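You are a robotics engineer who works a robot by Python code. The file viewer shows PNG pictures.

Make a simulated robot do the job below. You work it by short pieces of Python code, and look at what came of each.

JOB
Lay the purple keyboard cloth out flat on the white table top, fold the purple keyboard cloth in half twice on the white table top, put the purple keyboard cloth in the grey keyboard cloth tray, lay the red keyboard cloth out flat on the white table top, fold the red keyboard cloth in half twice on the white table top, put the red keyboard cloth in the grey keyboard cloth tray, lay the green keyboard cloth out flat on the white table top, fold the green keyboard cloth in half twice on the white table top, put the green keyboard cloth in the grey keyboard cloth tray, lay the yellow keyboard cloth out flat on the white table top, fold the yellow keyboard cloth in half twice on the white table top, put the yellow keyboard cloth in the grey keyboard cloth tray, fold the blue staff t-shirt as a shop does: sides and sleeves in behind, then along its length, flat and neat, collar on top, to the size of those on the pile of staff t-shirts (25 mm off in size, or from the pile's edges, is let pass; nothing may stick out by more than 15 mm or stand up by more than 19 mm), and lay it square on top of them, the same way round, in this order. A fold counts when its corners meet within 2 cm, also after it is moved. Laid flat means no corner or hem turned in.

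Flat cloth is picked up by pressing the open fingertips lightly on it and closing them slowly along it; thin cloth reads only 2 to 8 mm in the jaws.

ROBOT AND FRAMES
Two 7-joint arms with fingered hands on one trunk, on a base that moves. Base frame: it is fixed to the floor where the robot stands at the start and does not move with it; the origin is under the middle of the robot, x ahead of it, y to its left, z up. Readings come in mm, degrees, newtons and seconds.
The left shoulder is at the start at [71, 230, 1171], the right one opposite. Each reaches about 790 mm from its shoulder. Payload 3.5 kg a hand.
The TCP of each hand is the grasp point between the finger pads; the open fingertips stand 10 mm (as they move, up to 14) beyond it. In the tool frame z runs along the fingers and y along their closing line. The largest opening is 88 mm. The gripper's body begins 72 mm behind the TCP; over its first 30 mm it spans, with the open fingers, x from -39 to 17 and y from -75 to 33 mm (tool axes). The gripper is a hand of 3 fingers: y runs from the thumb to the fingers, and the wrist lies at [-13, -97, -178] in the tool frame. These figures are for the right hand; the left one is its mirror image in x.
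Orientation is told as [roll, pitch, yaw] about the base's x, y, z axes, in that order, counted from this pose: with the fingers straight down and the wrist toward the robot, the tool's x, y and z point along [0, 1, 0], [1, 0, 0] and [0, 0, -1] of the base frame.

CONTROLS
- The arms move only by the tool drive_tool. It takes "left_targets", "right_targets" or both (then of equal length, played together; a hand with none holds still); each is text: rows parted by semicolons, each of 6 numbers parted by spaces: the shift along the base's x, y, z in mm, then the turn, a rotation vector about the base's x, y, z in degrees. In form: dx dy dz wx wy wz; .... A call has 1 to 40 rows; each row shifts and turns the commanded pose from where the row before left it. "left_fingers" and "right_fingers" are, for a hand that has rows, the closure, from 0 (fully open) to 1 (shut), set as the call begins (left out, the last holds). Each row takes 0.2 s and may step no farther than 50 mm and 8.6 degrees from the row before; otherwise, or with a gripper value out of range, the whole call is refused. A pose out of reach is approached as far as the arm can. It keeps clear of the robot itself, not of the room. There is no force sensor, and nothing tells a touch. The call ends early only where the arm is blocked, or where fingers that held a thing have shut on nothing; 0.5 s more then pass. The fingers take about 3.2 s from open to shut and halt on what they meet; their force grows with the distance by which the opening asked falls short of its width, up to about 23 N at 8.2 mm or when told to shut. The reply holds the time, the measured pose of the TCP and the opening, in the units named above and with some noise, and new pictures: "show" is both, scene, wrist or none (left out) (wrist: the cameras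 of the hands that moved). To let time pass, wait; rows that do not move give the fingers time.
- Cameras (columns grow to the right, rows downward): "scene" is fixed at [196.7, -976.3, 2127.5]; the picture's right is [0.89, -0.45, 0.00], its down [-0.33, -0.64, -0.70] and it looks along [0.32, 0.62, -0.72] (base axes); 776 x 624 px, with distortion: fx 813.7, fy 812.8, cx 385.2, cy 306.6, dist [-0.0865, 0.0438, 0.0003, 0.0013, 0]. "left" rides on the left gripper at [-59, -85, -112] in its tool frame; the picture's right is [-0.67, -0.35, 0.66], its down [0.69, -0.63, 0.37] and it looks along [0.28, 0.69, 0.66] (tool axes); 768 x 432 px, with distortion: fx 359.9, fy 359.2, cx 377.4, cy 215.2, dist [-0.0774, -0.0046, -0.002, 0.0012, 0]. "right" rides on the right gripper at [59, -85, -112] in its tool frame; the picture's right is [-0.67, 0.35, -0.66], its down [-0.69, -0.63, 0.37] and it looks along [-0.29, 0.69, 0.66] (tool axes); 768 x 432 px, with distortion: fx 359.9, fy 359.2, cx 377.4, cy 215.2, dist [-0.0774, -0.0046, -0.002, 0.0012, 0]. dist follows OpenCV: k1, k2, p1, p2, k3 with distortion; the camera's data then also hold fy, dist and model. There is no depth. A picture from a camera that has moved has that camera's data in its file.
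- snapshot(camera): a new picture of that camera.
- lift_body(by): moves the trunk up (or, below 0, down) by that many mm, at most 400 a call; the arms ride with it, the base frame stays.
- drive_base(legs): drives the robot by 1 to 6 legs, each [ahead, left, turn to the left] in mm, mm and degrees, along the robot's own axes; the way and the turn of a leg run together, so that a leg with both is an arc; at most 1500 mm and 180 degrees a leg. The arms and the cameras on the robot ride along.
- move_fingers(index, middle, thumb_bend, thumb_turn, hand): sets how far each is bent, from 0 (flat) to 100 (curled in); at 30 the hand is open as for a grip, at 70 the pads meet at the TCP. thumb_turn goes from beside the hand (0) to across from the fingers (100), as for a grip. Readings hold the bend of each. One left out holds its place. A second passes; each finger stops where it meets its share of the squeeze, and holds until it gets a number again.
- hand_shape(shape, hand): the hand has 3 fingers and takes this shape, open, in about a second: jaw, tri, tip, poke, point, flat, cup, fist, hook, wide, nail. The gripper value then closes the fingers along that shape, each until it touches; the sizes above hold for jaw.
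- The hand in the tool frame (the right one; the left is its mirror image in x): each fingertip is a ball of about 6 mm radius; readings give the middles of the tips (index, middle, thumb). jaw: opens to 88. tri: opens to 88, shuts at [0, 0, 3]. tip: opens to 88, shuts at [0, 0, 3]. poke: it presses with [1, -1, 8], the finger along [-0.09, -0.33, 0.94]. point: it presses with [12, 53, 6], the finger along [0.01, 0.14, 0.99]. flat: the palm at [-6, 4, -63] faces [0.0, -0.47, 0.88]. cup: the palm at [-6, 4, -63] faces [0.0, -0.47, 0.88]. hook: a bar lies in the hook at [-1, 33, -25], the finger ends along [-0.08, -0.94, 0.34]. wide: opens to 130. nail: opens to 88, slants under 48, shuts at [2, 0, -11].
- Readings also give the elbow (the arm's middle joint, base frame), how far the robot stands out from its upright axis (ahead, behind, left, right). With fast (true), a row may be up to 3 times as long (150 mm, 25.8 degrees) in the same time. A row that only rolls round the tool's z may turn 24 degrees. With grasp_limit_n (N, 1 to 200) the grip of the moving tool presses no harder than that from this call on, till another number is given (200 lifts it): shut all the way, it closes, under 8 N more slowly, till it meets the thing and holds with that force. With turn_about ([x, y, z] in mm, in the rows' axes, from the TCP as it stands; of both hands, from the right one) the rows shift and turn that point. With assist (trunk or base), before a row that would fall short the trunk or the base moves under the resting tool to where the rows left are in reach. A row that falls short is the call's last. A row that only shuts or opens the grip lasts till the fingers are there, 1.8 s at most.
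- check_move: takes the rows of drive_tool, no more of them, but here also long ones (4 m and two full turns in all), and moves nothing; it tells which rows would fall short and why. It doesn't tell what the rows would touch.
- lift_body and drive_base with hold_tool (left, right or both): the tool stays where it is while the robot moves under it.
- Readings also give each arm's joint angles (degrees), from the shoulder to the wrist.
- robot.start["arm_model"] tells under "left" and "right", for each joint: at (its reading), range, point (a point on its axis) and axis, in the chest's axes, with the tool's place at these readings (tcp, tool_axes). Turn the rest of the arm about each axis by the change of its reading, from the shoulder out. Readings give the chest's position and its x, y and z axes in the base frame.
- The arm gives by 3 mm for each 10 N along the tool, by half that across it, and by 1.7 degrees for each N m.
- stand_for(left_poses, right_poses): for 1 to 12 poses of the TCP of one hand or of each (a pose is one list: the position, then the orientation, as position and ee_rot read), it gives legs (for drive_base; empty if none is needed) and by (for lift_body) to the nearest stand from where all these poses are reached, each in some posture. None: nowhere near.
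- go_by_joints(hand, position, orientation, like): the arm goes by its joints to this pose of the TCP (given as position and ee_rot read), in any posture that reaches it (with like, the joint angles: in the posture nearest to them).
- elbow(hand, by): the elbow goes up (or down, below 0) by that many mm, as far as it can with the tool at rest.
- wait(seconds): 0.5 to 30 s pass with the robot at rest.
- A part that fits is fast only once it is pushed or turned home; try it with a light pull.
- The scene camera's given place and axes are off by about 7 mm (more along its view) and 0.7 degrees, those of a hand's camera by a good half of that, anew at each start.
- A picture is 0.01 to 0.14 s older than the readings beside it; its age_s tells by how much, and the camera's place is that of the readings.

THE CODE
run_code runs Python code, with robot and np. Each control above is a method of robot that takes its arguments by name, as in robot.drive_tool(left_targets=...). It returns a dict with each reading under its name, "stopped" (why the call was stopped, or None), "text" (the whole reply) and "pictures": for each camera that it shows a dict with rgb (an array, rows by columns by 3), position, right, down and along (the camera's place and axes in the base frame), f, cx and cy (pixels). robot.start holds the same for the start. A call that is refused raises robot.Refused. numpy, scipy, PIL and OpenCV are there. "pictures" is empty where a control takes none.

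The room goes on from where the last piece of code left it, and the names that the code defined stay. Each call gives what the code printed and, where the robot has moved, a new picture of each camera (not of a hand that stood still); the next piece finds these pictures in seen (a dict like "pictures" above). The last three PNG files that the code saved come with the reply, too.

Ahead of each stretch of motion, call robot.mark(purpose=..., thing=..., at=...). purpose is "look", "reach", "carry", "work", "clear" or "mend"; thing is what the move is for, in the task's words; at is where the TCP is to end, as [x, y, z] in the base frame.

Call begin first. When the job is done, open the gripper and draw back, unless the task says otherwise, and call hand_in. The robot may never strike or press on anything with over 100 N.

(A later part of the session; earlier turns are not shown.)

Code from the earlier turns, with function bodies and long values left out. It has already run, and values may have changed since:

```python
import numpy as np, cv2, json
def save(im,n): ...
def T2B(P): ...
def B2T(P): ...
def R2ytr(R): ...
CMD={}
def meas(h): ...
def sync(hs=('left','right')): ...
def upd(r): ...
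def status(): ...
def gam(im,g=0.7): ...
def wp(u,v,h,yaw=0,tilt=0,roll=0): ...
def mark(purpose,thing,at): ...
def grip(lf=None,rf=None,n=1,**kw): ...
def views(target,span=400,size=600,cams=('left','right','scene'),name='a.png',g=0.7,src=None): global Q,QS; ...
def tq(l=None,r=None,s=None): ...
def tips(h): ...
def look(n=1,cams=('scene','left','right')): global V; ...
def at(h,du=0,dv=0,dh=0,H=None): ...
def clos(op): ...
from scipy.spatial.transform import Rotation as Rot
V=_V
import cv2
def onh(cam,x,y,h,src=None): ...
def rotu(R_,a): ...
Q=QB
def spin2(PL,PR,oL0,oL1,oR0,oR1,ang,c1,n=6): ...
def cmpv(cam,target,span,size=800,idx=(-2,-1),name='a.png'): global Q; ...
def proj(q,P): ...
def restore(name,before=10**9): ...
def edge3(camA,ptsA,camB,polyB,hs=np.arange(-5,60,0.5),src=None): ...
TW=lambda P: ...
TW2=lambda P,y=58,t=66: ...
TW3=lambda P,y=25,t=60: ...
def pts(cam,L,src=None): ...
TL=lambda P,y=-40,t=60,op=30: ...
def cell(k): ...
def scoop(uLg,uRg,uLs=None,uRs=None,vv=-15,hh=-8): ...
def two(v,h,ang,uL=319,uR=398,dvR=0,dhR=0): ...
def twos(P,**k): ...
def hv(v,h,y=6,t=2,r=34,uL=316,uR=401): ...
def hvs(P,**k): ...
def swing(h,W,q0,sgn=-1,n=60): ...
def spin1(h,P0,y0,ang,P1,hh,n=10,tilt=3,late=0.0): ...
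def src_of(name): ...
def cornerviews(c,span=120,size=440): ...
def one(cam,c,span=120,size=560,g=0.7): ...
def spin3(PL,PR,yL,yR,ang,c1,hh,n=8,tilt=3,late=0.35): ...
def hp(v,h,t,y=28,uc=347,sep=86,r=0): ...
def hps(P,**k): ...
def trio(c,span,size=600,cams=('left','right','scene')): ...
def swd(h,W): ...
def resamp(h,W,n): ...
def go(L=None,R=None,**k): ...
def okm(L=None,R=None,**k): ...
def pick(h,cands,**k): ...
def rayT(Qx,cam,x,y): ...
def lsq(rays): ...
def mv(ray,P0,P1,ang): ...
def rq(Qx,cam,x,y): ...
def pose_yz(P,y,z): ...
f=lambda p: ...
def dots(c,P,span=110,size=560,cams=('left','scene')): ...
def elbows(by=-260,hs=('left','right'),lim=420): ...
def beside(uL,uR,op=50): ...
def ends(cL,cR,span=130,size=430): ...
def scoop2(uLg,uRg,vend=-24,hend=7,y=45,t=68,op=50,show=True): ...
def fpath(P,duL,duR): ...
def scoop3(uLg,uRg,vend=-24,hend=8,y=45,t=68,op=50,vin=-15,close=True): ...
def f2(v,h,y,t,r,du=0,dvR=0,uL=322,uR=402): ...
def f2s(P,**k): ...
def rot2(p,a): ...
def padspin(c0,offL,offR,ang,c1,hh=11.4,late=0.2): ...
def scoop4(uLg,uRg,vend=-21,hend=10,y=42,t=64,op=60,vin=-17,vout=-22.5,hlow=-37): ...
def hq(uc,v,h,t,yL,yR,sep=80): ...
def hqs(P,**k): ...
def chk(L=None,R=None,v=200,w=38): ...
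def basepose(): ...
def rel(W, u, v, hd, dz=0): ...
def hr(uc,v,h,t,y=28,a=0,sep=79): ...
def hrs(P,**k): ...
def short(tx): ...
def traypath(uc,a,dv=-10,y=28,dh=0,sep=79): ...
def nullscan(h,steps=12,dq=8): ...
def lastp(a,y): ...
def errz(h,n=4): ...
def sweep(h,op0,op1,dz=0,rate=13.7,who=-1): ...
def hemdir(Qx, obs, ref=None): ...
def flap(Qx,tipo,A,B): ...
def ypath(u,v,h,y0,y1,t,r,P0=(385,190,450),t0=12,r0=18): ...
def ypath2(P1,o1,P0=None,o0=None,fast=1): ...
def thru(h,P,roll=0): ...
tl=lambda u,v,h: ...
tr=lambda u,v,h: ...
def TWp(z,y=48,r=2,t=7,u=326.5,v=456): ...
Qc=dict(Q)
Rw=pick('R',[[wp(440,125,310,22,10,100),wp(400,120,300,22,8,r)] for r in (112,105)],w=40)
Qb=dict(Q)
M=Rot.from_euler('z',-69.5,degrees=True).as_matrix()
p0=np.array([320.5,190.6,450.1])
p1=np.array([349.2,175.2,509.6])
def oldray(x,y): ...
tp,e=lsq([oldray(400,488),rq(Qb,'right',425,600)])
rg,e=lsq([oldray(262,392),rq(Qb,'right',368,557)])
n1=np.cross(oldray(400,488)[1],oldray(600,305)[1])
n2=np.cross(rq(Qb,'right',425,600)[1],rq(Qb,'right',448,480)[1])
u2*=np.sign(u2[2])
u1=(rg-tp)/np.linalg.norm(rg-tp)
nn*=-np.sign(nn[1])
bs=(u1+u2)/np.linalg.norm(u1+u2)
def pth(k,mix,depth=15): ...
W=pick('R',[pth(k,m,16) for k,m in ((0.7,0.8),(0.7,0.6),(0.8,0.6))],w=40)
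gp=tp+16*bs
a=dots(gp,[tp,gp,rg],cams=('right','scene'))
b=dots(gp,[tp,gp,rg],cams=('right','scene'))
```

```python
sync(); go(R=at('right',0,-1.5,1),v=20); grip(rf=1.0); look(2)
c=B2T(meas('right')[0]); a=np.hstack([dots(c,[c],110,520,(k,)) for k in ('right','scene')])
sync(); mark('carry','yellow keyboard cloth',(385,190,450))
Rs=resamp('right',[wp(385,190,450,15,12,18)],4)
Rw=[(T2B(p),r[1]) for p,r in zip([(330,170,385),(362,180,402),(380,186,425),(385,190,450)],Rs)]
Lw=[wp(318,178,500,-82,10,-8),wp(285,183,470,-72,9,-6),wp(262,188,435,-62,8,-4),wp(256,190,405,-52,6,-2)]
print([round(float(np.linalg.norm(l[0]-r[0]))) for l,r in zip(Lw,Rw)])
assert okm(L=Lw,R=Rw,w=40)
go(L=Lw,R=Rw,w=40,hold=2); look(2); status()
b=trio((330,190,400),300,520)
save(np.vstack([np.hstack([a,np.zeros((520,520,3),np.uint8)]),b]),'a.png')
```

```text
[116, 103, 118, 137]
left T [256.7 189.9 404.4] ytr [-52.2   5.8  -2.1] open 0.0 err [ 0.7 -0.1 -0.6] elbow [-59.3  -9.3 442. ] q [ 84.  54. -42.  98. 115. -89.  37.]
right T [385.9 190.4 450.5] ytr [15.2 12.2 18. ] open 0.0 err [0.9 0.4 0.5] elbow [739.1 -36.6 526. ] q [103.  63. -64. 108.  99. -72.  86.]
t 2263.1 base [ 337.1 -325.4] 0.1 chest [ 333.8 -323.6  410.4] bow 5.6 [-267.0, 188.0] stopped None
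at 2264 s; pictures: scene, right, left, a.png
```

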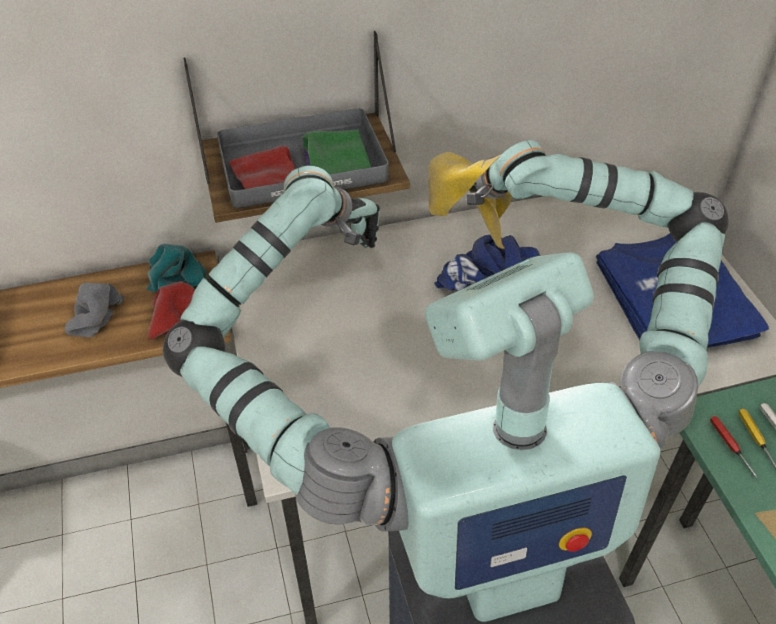

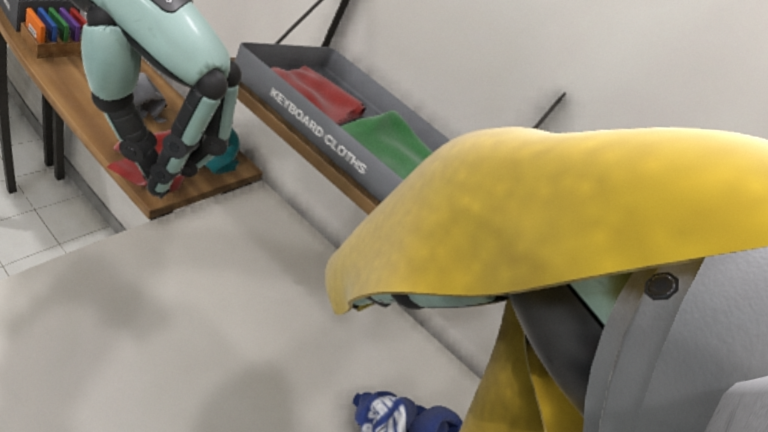

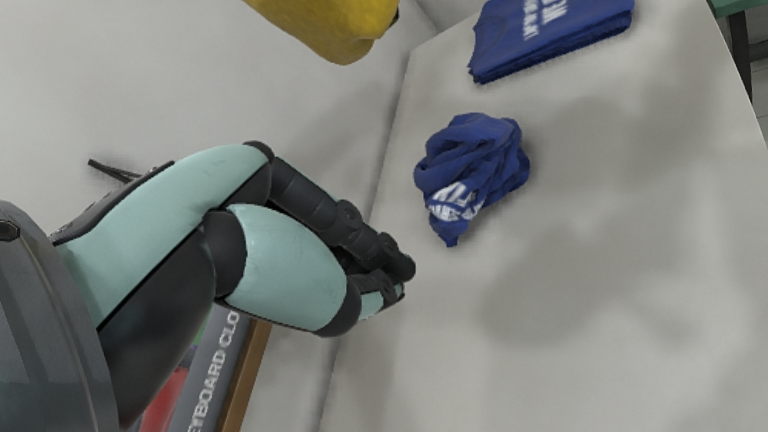

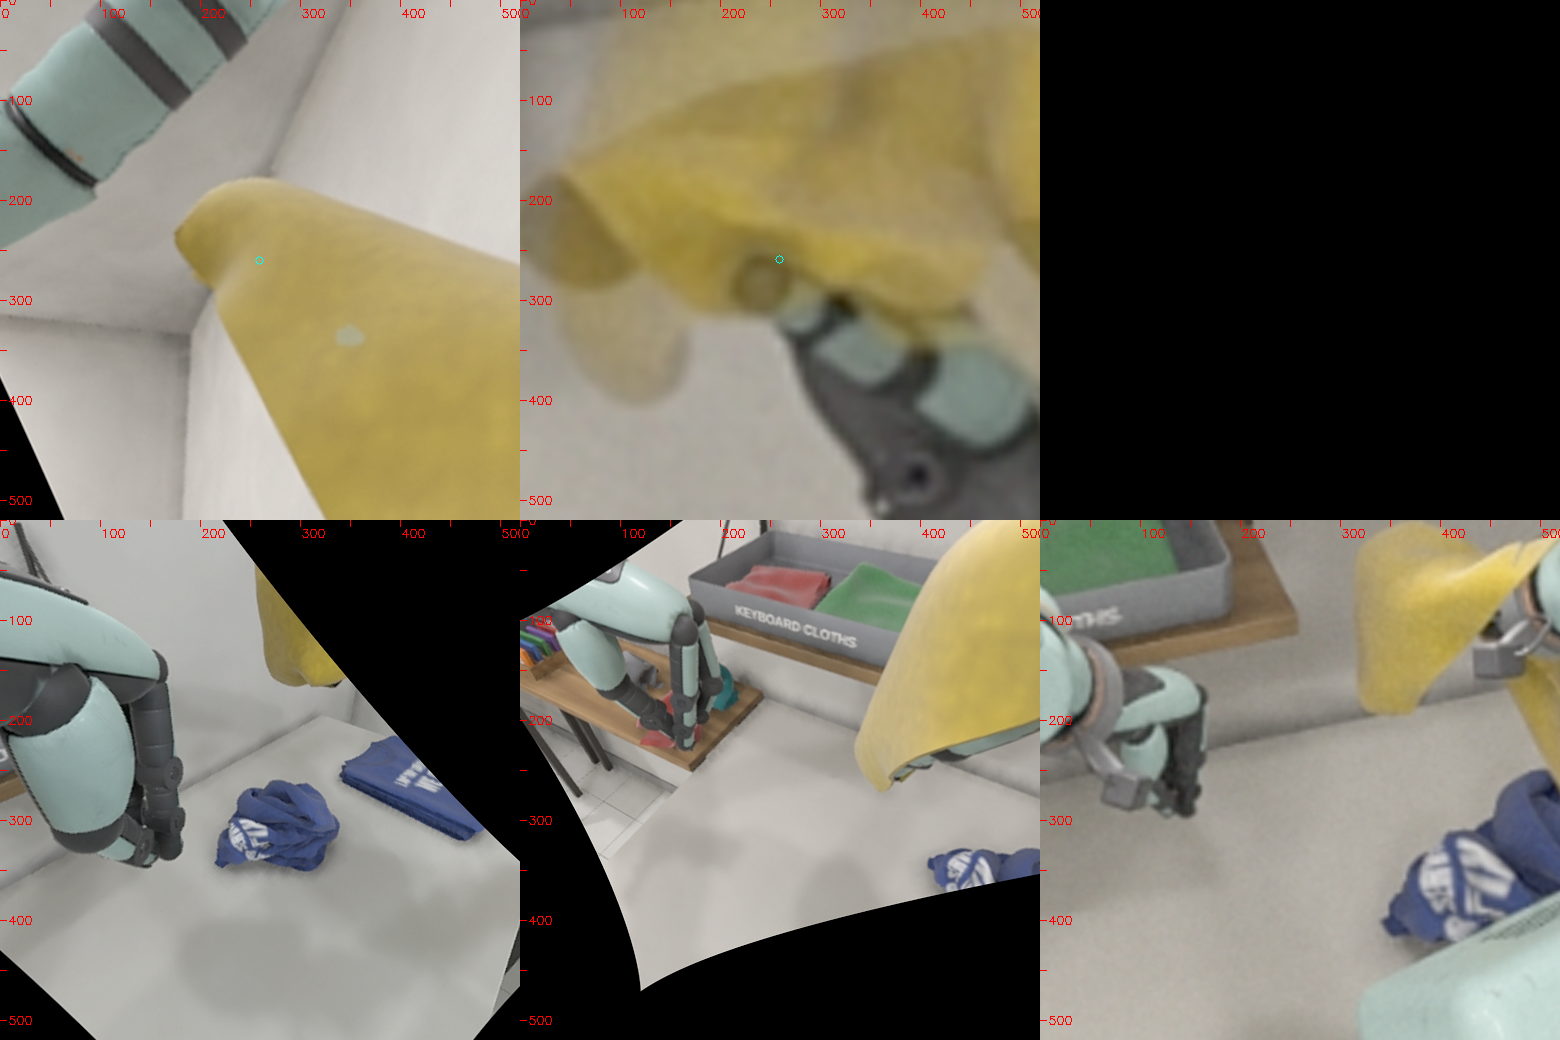

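```python
sync(); mark('mend','yellow keyboard cloth',(400,130,400))
C=[[wp(390,160,425,12,-15,0),wp(400,v,h,y,t,r)] for v,h,y,t,r in ((120,400,10,-50,-20),(110,390,15,-45,-15),(100,380,20,-45,-10),(100,380,20,-35,-10))]
Rw=pick('R',C,w=42)
Lw=pick('L',[[wp(215,150,340,-45,15,-20),wp(190,90,290,-35,25,-40)]])
go(R=Rw,L=Lw,lf=clos(32),w=42); upd(robot.wait(seconds=1.5)); look(2); status()
save(trio((400,130,380),420,590),'a.png')
```

```text
fallback R 1
left T [190.2  89.6 290.8] ytr [-35.   25.1 -39.9] open 32.9 err [ 0.2 -0.4  0.8] elbow [-158.5 -175.1  280. ] q [ 25.  61. -12. 122. 118. -52.  18.]
right T [398.2 109.5 390.1] ytr [ 14.7 -44.8 -15.3] open 0.0 err [-1.8 -0.5  0.1] elbow [595.5  -4.3 581. ] q [ 122.   38.  -91.   78.  162. -126.   82.]
t 2268.4 base [ 337.1 -325.4] 0.1 chest [ 332.3 -324.5  411.5] bow 5.6 [-267.0, 188.0] stopped None
at 2269 s; pictures: scene, right, left, a.png
```

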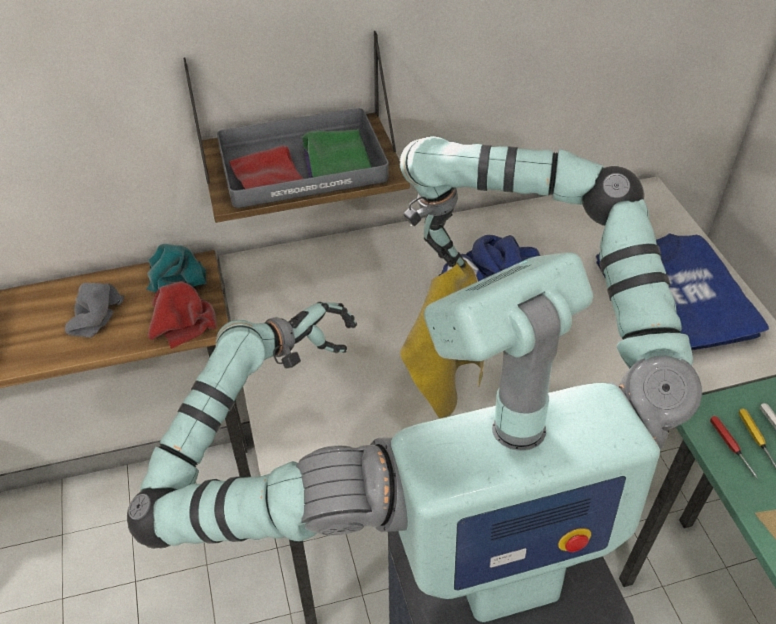

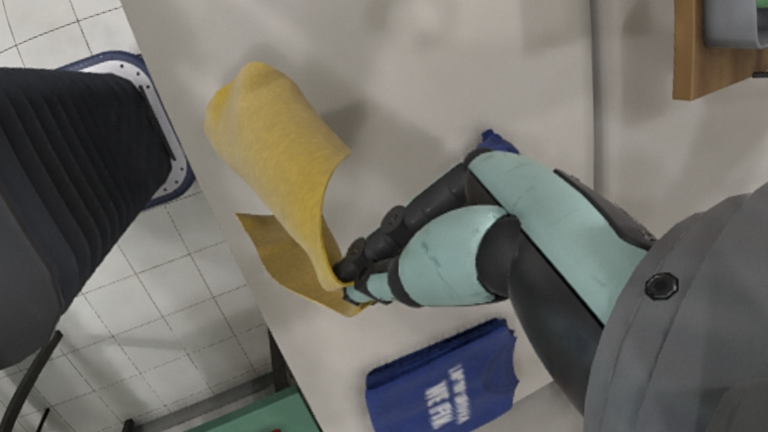

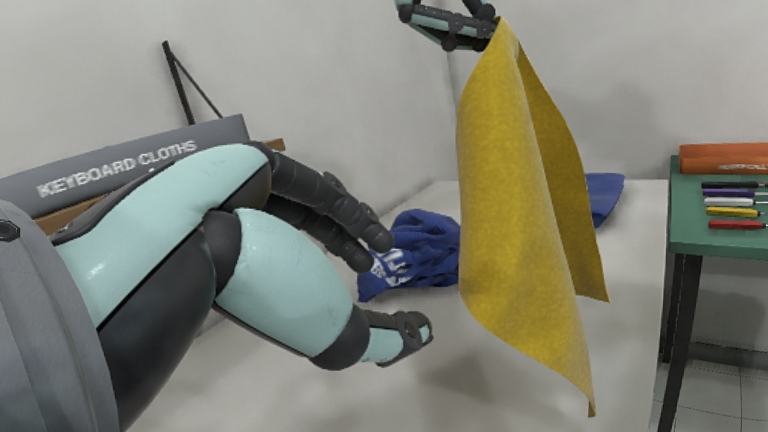

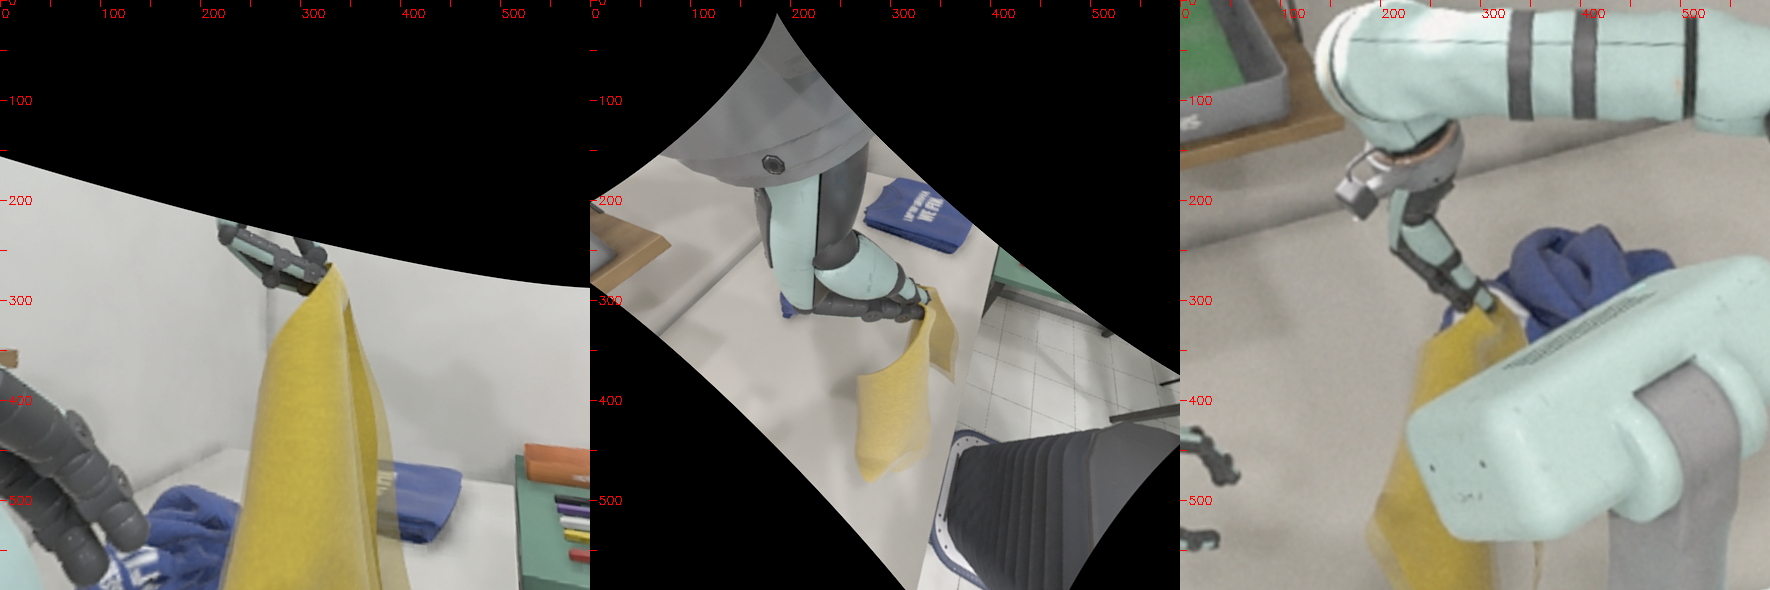

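```python
sync(); mark('work','yellow keyboard cloth',(345,130,450))
Rw=pick('R',[[wp(390,120,420,25,-15,-8),wp(370,128,445,65,8,-5),wp(345,130,450,y,t,r)] for y,t,r in((115,10,0),(115,25,-10),(105,40,-25),(105,55,-35))],w=38)
Lw=pick('L',[[wp(175,105,230,-30,18,-55),wp(160,120,185,y,8,r)] for y,r in((-25,-75),(-20,-65))],w=40)
go(R=Rw,L=Lw,w=38); upd(robot.wait(seconds=3.5)); look(1); status()
Pa=B2T(meas('right')[0])
views(Pa-[0,0,220],380,590,cams=('left','right','scene'),name='a.png',g=0.6); Qa=dict(Q)
```

```text
left T [160.7 119.5 184.3] ytr [-24.8   7.9 -75.3] open 32.9 err [ 0.7 -0.5 -0.7] elbow [-112.8 -178.8  213. ] q [ 21.  47. -17.  92. 148. -67.  10.]
right T [346.6 130.2 449.9] ytr [115.    9.7   0.1] open 0.0 err [ 1.6  0.2 -0.1] elbow [641.5  24.7 469. ] q [  94.   39.  -44.   74.  162. -112.  -12.]
t 2278.0 base [ 337.1 -325.4] 0.1 chest [ 332.6 -324.2  411.5] bow 5.6 [-267.0, 188.0] stopped None
at 2278 s; pictures: scene, right, left, a.png
```

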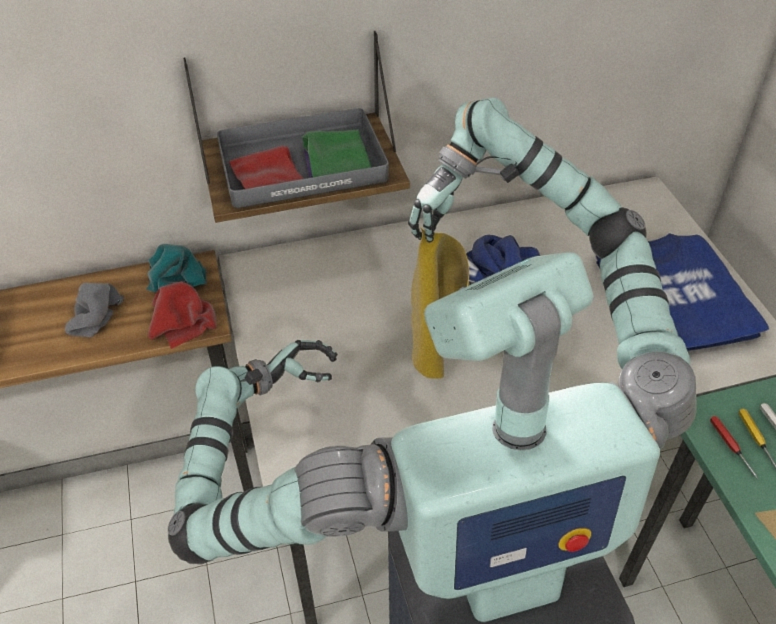

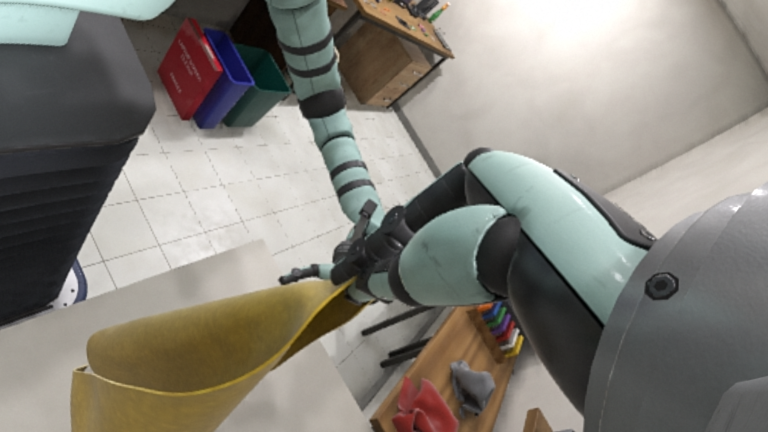

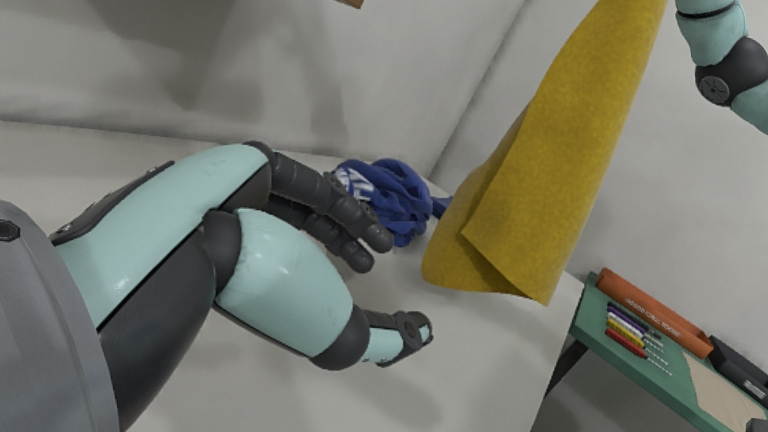

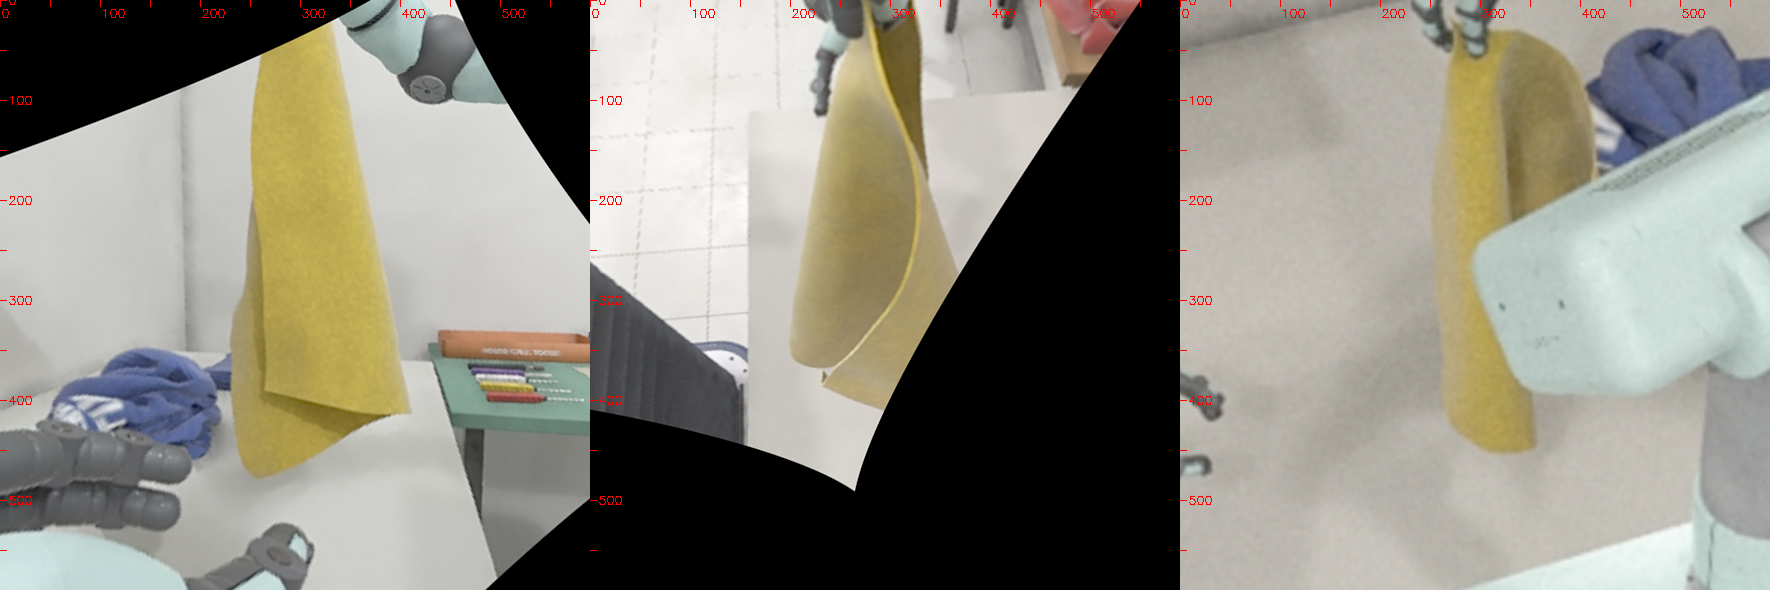

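```python
sync(); mark('work','yellow keyboard cloth',(330,100,450))
Rw=pick('R',[ypath2(P,o,o0=(115,10,0),fast=1.5) for P,o in (((330,100,450),(200,-12,0)),((330,90,450),(200,-12,0)),((330,100,450),(190,-10,0)),((330,60,440),(190,-12,0)),((330,80,440),(180,-10,0)),((330,80,440),(165,0,0)))],w=36)
Lw=pick('L',[[wp(160,120,165,y,5,r)] for y,r in((-10,-90),(-15,-80))],w=40)
go(R=Rw,L=Lw,w=32); upd(robot.wait(seconds=5)); look(1); status()
Pa=B2T(meas('right')[0])
views(Pa-[0,0,220],380,590,cams=('left','right','scene'),name='a.png',g=0.6); Qa=dict(Q)
views(Pa-[25,0,255],170,590,cams=('left','right','scene'),name='b.png',g=0.55); Qb=dict(Q)
```

```text
13 rows: right hand would fall short: row 3, 4, 5, 6, 7, 8, 9, 10, 11, 12, 13 (row 3: joint 5 at its end (1 is at the shoulder); short by 3.0 mm and 7.0 degrees; another posture of the arm reaches the last pose; with assist the robot looks for a place from which the rows are in reach)
Traceback (most recent call last):
  File "code706", line 3, in <module>
    Rw=pick('R',[ypath2(P,o,o0=(115,10,0),fast=1.5) for P,o in (((330,100,450),(200,-12,0)),((330,90,450),(200,-12,0)),((330,100,450),(190,-10,0)),((330,60,440),(190,-12,0)),((330,80,440),(180,-10,0)),((330,80,440),(165,0,0)))],w=36)
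  File "code560", line 11, in pick
    go(**{h:cands[0]},check=True); raise RuntimeError('no candidate '+h)
                                   ^^^^^^^^^^^^^^^^^^^^^^^^^^^^^^^^^^^^^
RuntimeError: no candidate R
at 2278 s; pictures: scene
```

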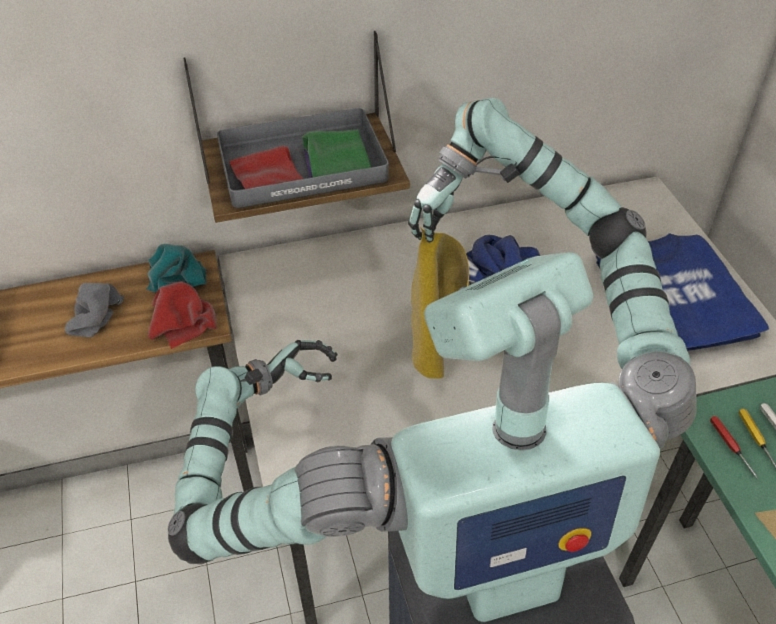

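```python
nullscan('right',6,10)
P0=B2T(CMD['right'][0])
for mid in ((105,55,-35),(130,45,-45),(150,20,-40),(150,-20,-20),(150,-25,0)):
    for P,o in (((330,100,450),(200,-12,0)),((330,60,420),(185,-20,-15)),((360,40,400),(200,-25,-10))):
        W=[wp(*P0,*mid)]+ypath2(P,o,o0=mid,fast=1.5); ok,n,tx=chk(None,W,w=42); print(mid,P,o,ok,n,'' if ok else short(tx)[0].split('(')[1][:45])
```

```text
1 [  90.   33.  -32.   73.  158. -122.   -3.] [624.  32. 441.]
1 [  87.   26.  -21.   73.  156. -134.    7.] [601.  36. 418.]
1 [  85.   20.  -12.   73.  158. -146.   18.] [577.  37. 402.]
-1 [ 100.   43.  -56.   74.  168. -104.  -21.] [654.  17. 499.]
-1 [107.  47. -69.  74. 175. -97. -30.] [659.   6. 530.]
-1 [114.  49. -83.  74. 183. -92. -39.] [657.  -6. 560.]
(105, 55, -35) (330, 100, 450) (200, -12, 0) False 25 row 16: joint 5 at its end 
(105, 55, -35) (330, 60, 420) (185, -20, -15) False 23 row 19: joint 5 at its end 
(105, 55, -35) (360, 40, 400) (200, -25, -10) False 25 row 22: joint 5 at its end 
(130, 45, -45) (330, 100, 450) (200, -12, 0) False 21 row 13: joint 5 at its end 
(130, 45, -45) (330, 60, 420) (185, -20, -15) False 19 row 15: joint 5 at its end 
(130, 45, -45) (360, 40, 400) (200, -25, -10) False 21 row 14: joint 5 at its end 
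(150, 20, -40) (330, 100, 450) (200, -12, 0) False 16 row 8: joint 5 at its end 
(150, 20, -40) (330, 60, 420) (185, -20, -15) False 14 row 9: joint 5 at its end 
(150, 20, -40) (360, 40, 400) (200, -25, -10) False 16 row 9: joint 5 at its end 
(150, -20, -20) (330, 100, 450) (200, -12, 0) False 14 row 9: joint 5 at its end 
(150, -20, -20) (330, 60, 420) (185, -20, -15) False 12 row 9: joint 5 at its end 
(150, -20, -20) (360, 40, 400) (200, -25, -10) False 13 row 9: joint 5 at its end 
(150, -25, 0) (330, 100, 450) (200, -12, 0) False 14 row 3: joint 5 at its end 
(150, -25, 0) (330, 60, 420) (185, -20, -15) False 13 row 3: joint 5 at its end 
(150, -25, 0) (360, 40, 400) (200, -25, -10) False 14 row 3: joint 5 at its end
at 2278 s; pictures: scene
```

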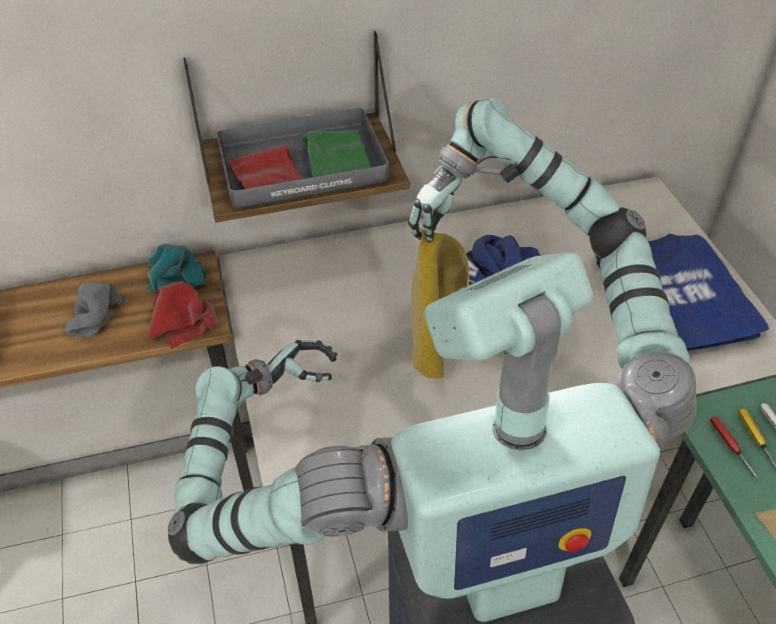

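```python
Q.update(Qa)
t0=tq(l=(265,390),s=(266,402)); lb=tq(l=(410,412),s=(352,447),r=(203,358)); print(t0,lb)
tp0=t0[0]; e1=lb[0]-tp0; e1/=np.linalg.norm(e1); e2=Pa-tp0; e2/=np.linalg.norm(e2); print(e1,e2)
import itertools,time
t00=time.time(); res=[]
for P in ((345,130,450),(300,60,450),(400,40,450),(450,120,430),(380,0,480),(480,30,430)):
  best=None
  for y in (135,155,175,195):
    okk=None
    for t,r in ((10,0),(-15,-20),(20,-25),(-25,0),(20,25),(-10,30)):
        W=ypath2(P,(y,t,r),o0=(115,10,0),fast=1.5)
        if chk(None,W,w=42)[0]: okk=(y,t,r); break
    if okk is None: break
    best=okk
  Ls=[]
  for y in (115,135,155,175,195):
    M=Rot.from_euler('z',y-115,degrees=True).as_matrix(); t=np.array(P)+M@(tp0-Pa); a1=M@np.array([-0.15,-0.98,-0.05]); a2=M@e2
    n=np.cross(a1,a2); n/=np.linalg.norm(n); z=a1+0.33*a2; g=t+11*(a1+a2); yv=-n if (M@np.array([1,0,0]))@n<0 else n
    W=[pose_yz(g-75*z-25*yv,yv,z),pose_yz(g-30*z,yv,z),pose_yz(g,yv,z)]
    Ls.append((y,chk(W,None,w=42)[0]))
  print(P,best,Ls,round(time.time()-t00))
```

```text
(array([320.2, 128.7, 162.6]), [18.8, 18.8]) (array([361.9,  57.4, 152.2]), [1.5, 1.4, 1.6])
[ 0.5 -0.9 -0.1] [0.1 0.  1. ]
(345, 130, 450) (155, -15, -20) [(115, False), (135, False), (155, True), (175, True), (195, True)] 1
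(300, 60, 450) (155, -15, -20) [(115, False), (135, False), (155, True), (175, True), (195, True)] 3
(400, 40, 450) (135, -15, -20) [(115, False), (135, False), (155, True), (175, True), (195, True)] 4
(450, 120, 430) (135, -15, -20) [(115, False), (135, False), (155, False), (175, True), (195, True)] 5
(380, 0, 480) (135, -15, -20) [(115, False), (135, False), (155, True), (175, True), (195, True)] 6
(480, 30, 430) (135, -15, -20) [(115, False), (135, False), (155, True), (175, True), (195, True)] 7
at 2278 s; pictures: scene
```

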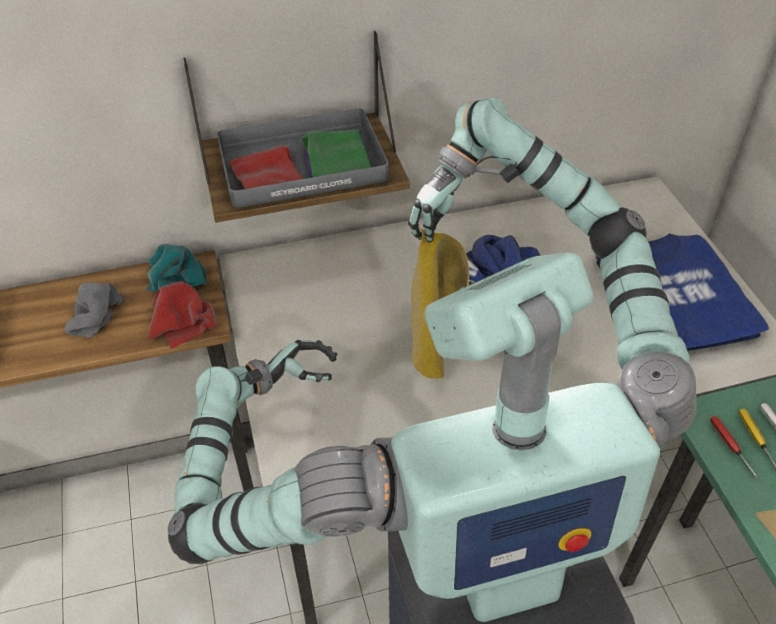

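```python
sync(); mark('work','yellow keyboard cloth',(315,75,460))
Rw=pick('R',[ypath2(P,o,o0=(115,10,0),fast=1.5) for P,o in (((315,75,460),(172,-20,-30)),((315,75,460),(165,-18,-28)),((315,75,460),(160,-15,-22)),((315,75,460),(155,-15,-20)),((300,60,450),(155,-15,-20)))],w=36)
Lw=pick('L',[[wp(165,150,165,y,5,r)] for y,r in((-30,-95),(-25,-85))],w=40)
go(R=Rw,L=Lw,w=30); upd(robot.wait(seconds=5)); look(1); status()
Pa=B2T(meas('right')[0])
views(Pa-[0,0,220],380,590,cams=('left','right','scene'),name='a.png',g=0.6); Qa=dict(Q)
views(Pa-[25,0,270],170,590,cams=('left','right','scene'),name='b.png',g=0.55); Qb=dict(Q)
```

```text
left T [164.8 150.6 164.9] ytr [-30.    5.1 -94.8] open 32.9 err [-0.2  0.6 -0.1] elbow [ -19.9 -129.8  172. ] q [  29.   26.   -3.   63.  155. -101.   26.]
right T [314.3  74.6 459.8] ytr [172.3 -20.  -29.8] open 0.0 err [-0.7 -0.4 -0.2] elbow [609.5  31.3 464. ] q [  95.   32.  -34.   90.  163. -131.  -49.]
t 2286.7 base [ 337.1 -325.4] 0.1 chest [ 332.7 -323.9  410.5] bow 5.6 [-267.0, 188.0] stopped None
at 2287 s; pictures: scene, right, left, a.png, b.png
```

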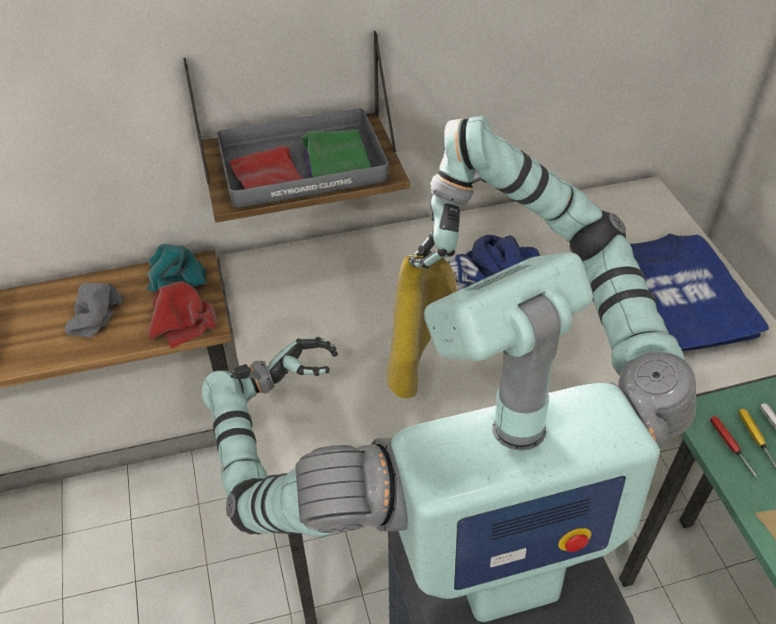

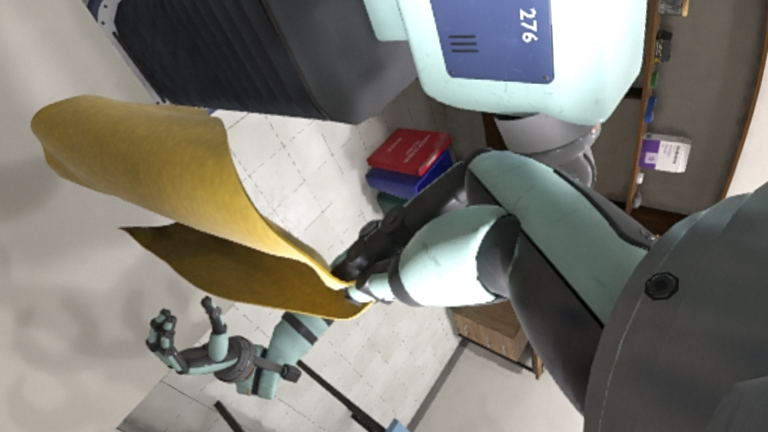

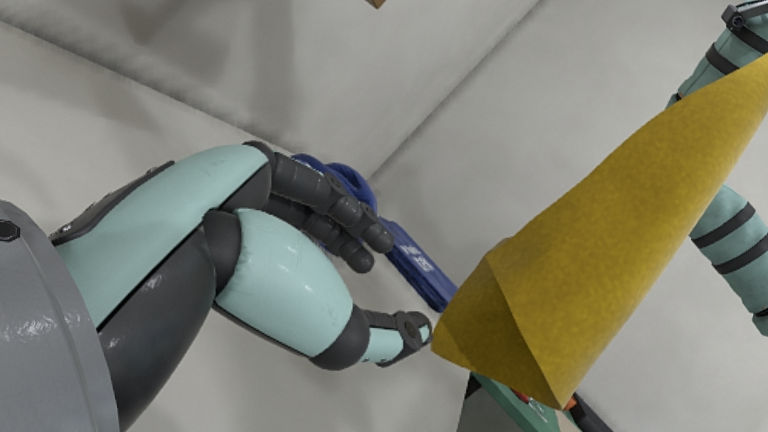

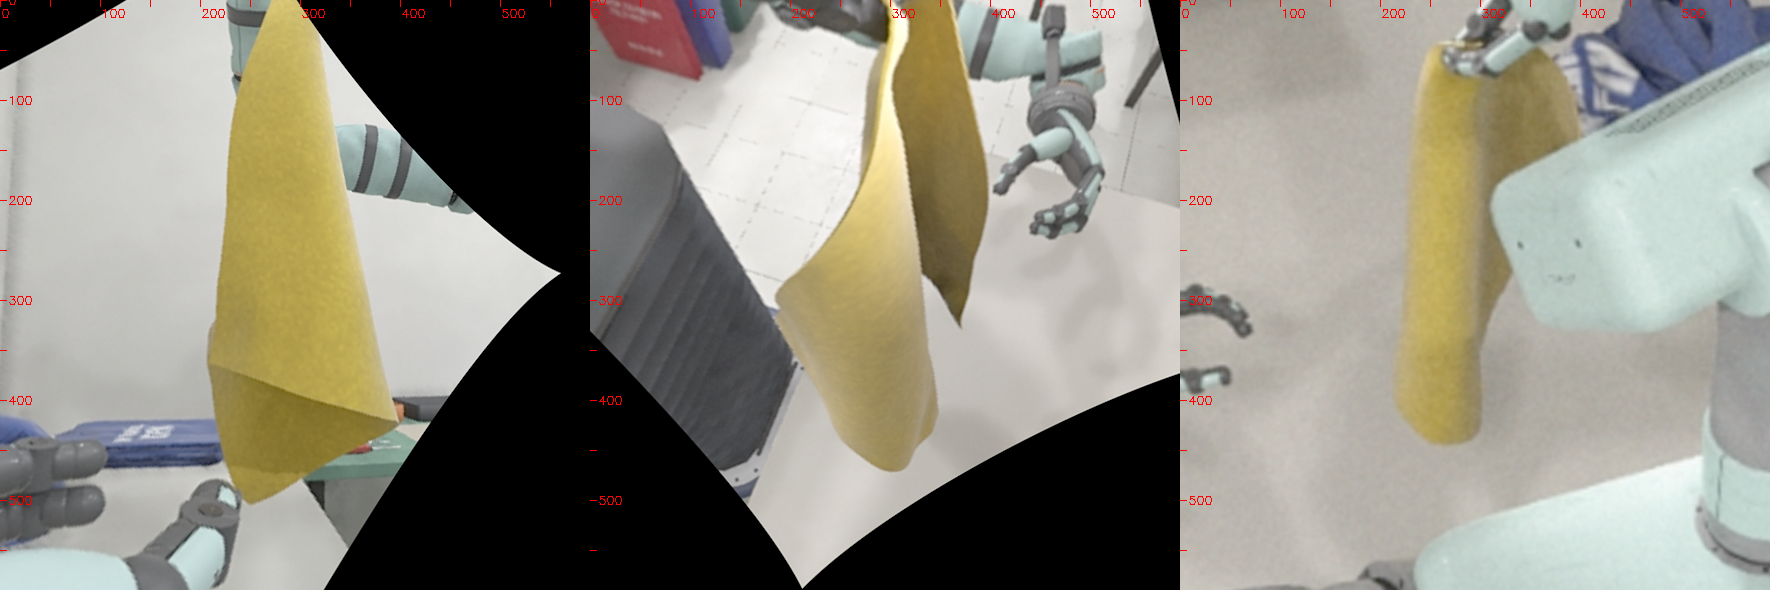

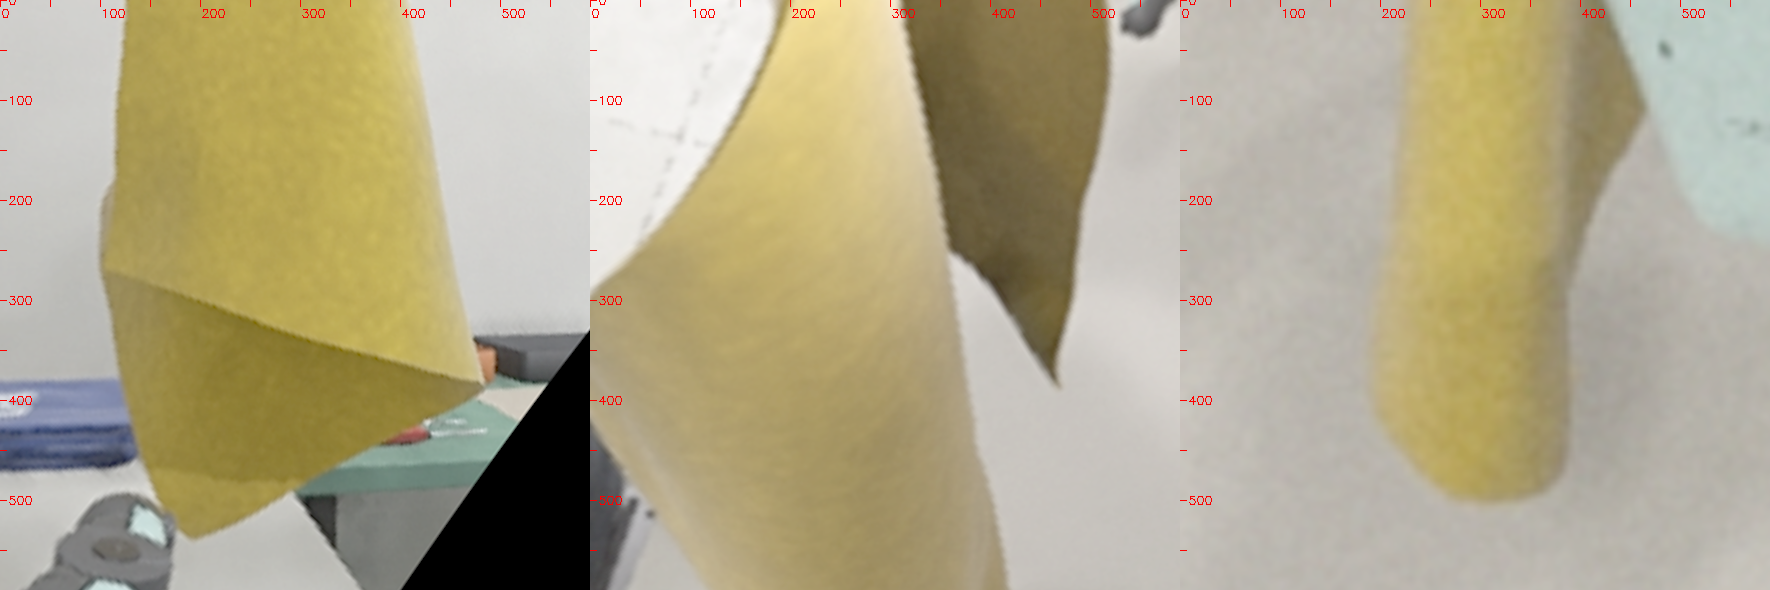

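```python
Q.update(Qb); t0=tq(l=(103,268),r=(468,385)); print(t0,np.linalg.norm(t0[0]-Pa))
Q.update(Qa); print('lobe',tq(l=(400,425),s=(272,443)), 'bottom',tq(l=(250,503),r=(300,470)))
o=edge3('right',[(370,325),(378,285),(388,250),(397,205),(392,150),(378,80)],'left',[(207,362),(215,320),(222,270),(228,200),(232,130),(245,60),(265,0)],np.arange(150,460,0.5),Qa)
o=edge3('right',[(370,325),(355,300),(335,275)],'left',[(207,362),(260,376),(330,402),(400,425)],np.arange(120,260,0.5),Qa)
for h in (200,215,230,245,260,280): p=onh('right',188,293,h,Qa); print(h,p.round(),round(np.linalg.norm(p-Pa)))
save(gam(cv2.resize(V['right']['rgb'][220:370,270:450],None,fx=6,fy=6,interpolation=cv2.INTER_CUBIC),0.6),'b.png')
save(np.hstack([one('scene',Pa,130,700,0.6),one('scene',Pa-[0,0,150],400,700,0.6)]),'a.png')
```

```text
(array([304.6, 128.7, 197.4]), [0.1, 0.1]) 268.0644764604225
lobe (array([280. ,  20.3, 162.7]), [1.2, 1.2]) bottom (array([407.1, 103. ,  83.1]), [9.0, 9.0])
(370, 325) [308.5 127.  213. ] 0.0
(378, 285) [290.5 123.2 241. ] 0.2
(388, 250) [271.2 122.1 254.5] 0.1
(397, 205) [287.2 117.6 333. ] 0.1
(392, 150) [300.7 108.7 390. ] 0.2
(378, 80) [304.4  98.7 426. ] 0.1
(370, 325) [302.9 127.6 197. ] 0.4
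(355, 300) [286.9 111.8 193.5] 0.5
(335, 275) [270.1  91.5 187.5] 0.2
200 [324.  -4. 200.] 272
215 [329.   1. 215.] 256
230 [333.   6. 230.] 241
245 [337.  11. 245.] 225
260 [342.  16. 260.] 210
280 [347.  22. 280.] 190
at 2287 s; pictures: b.png, a.png
```

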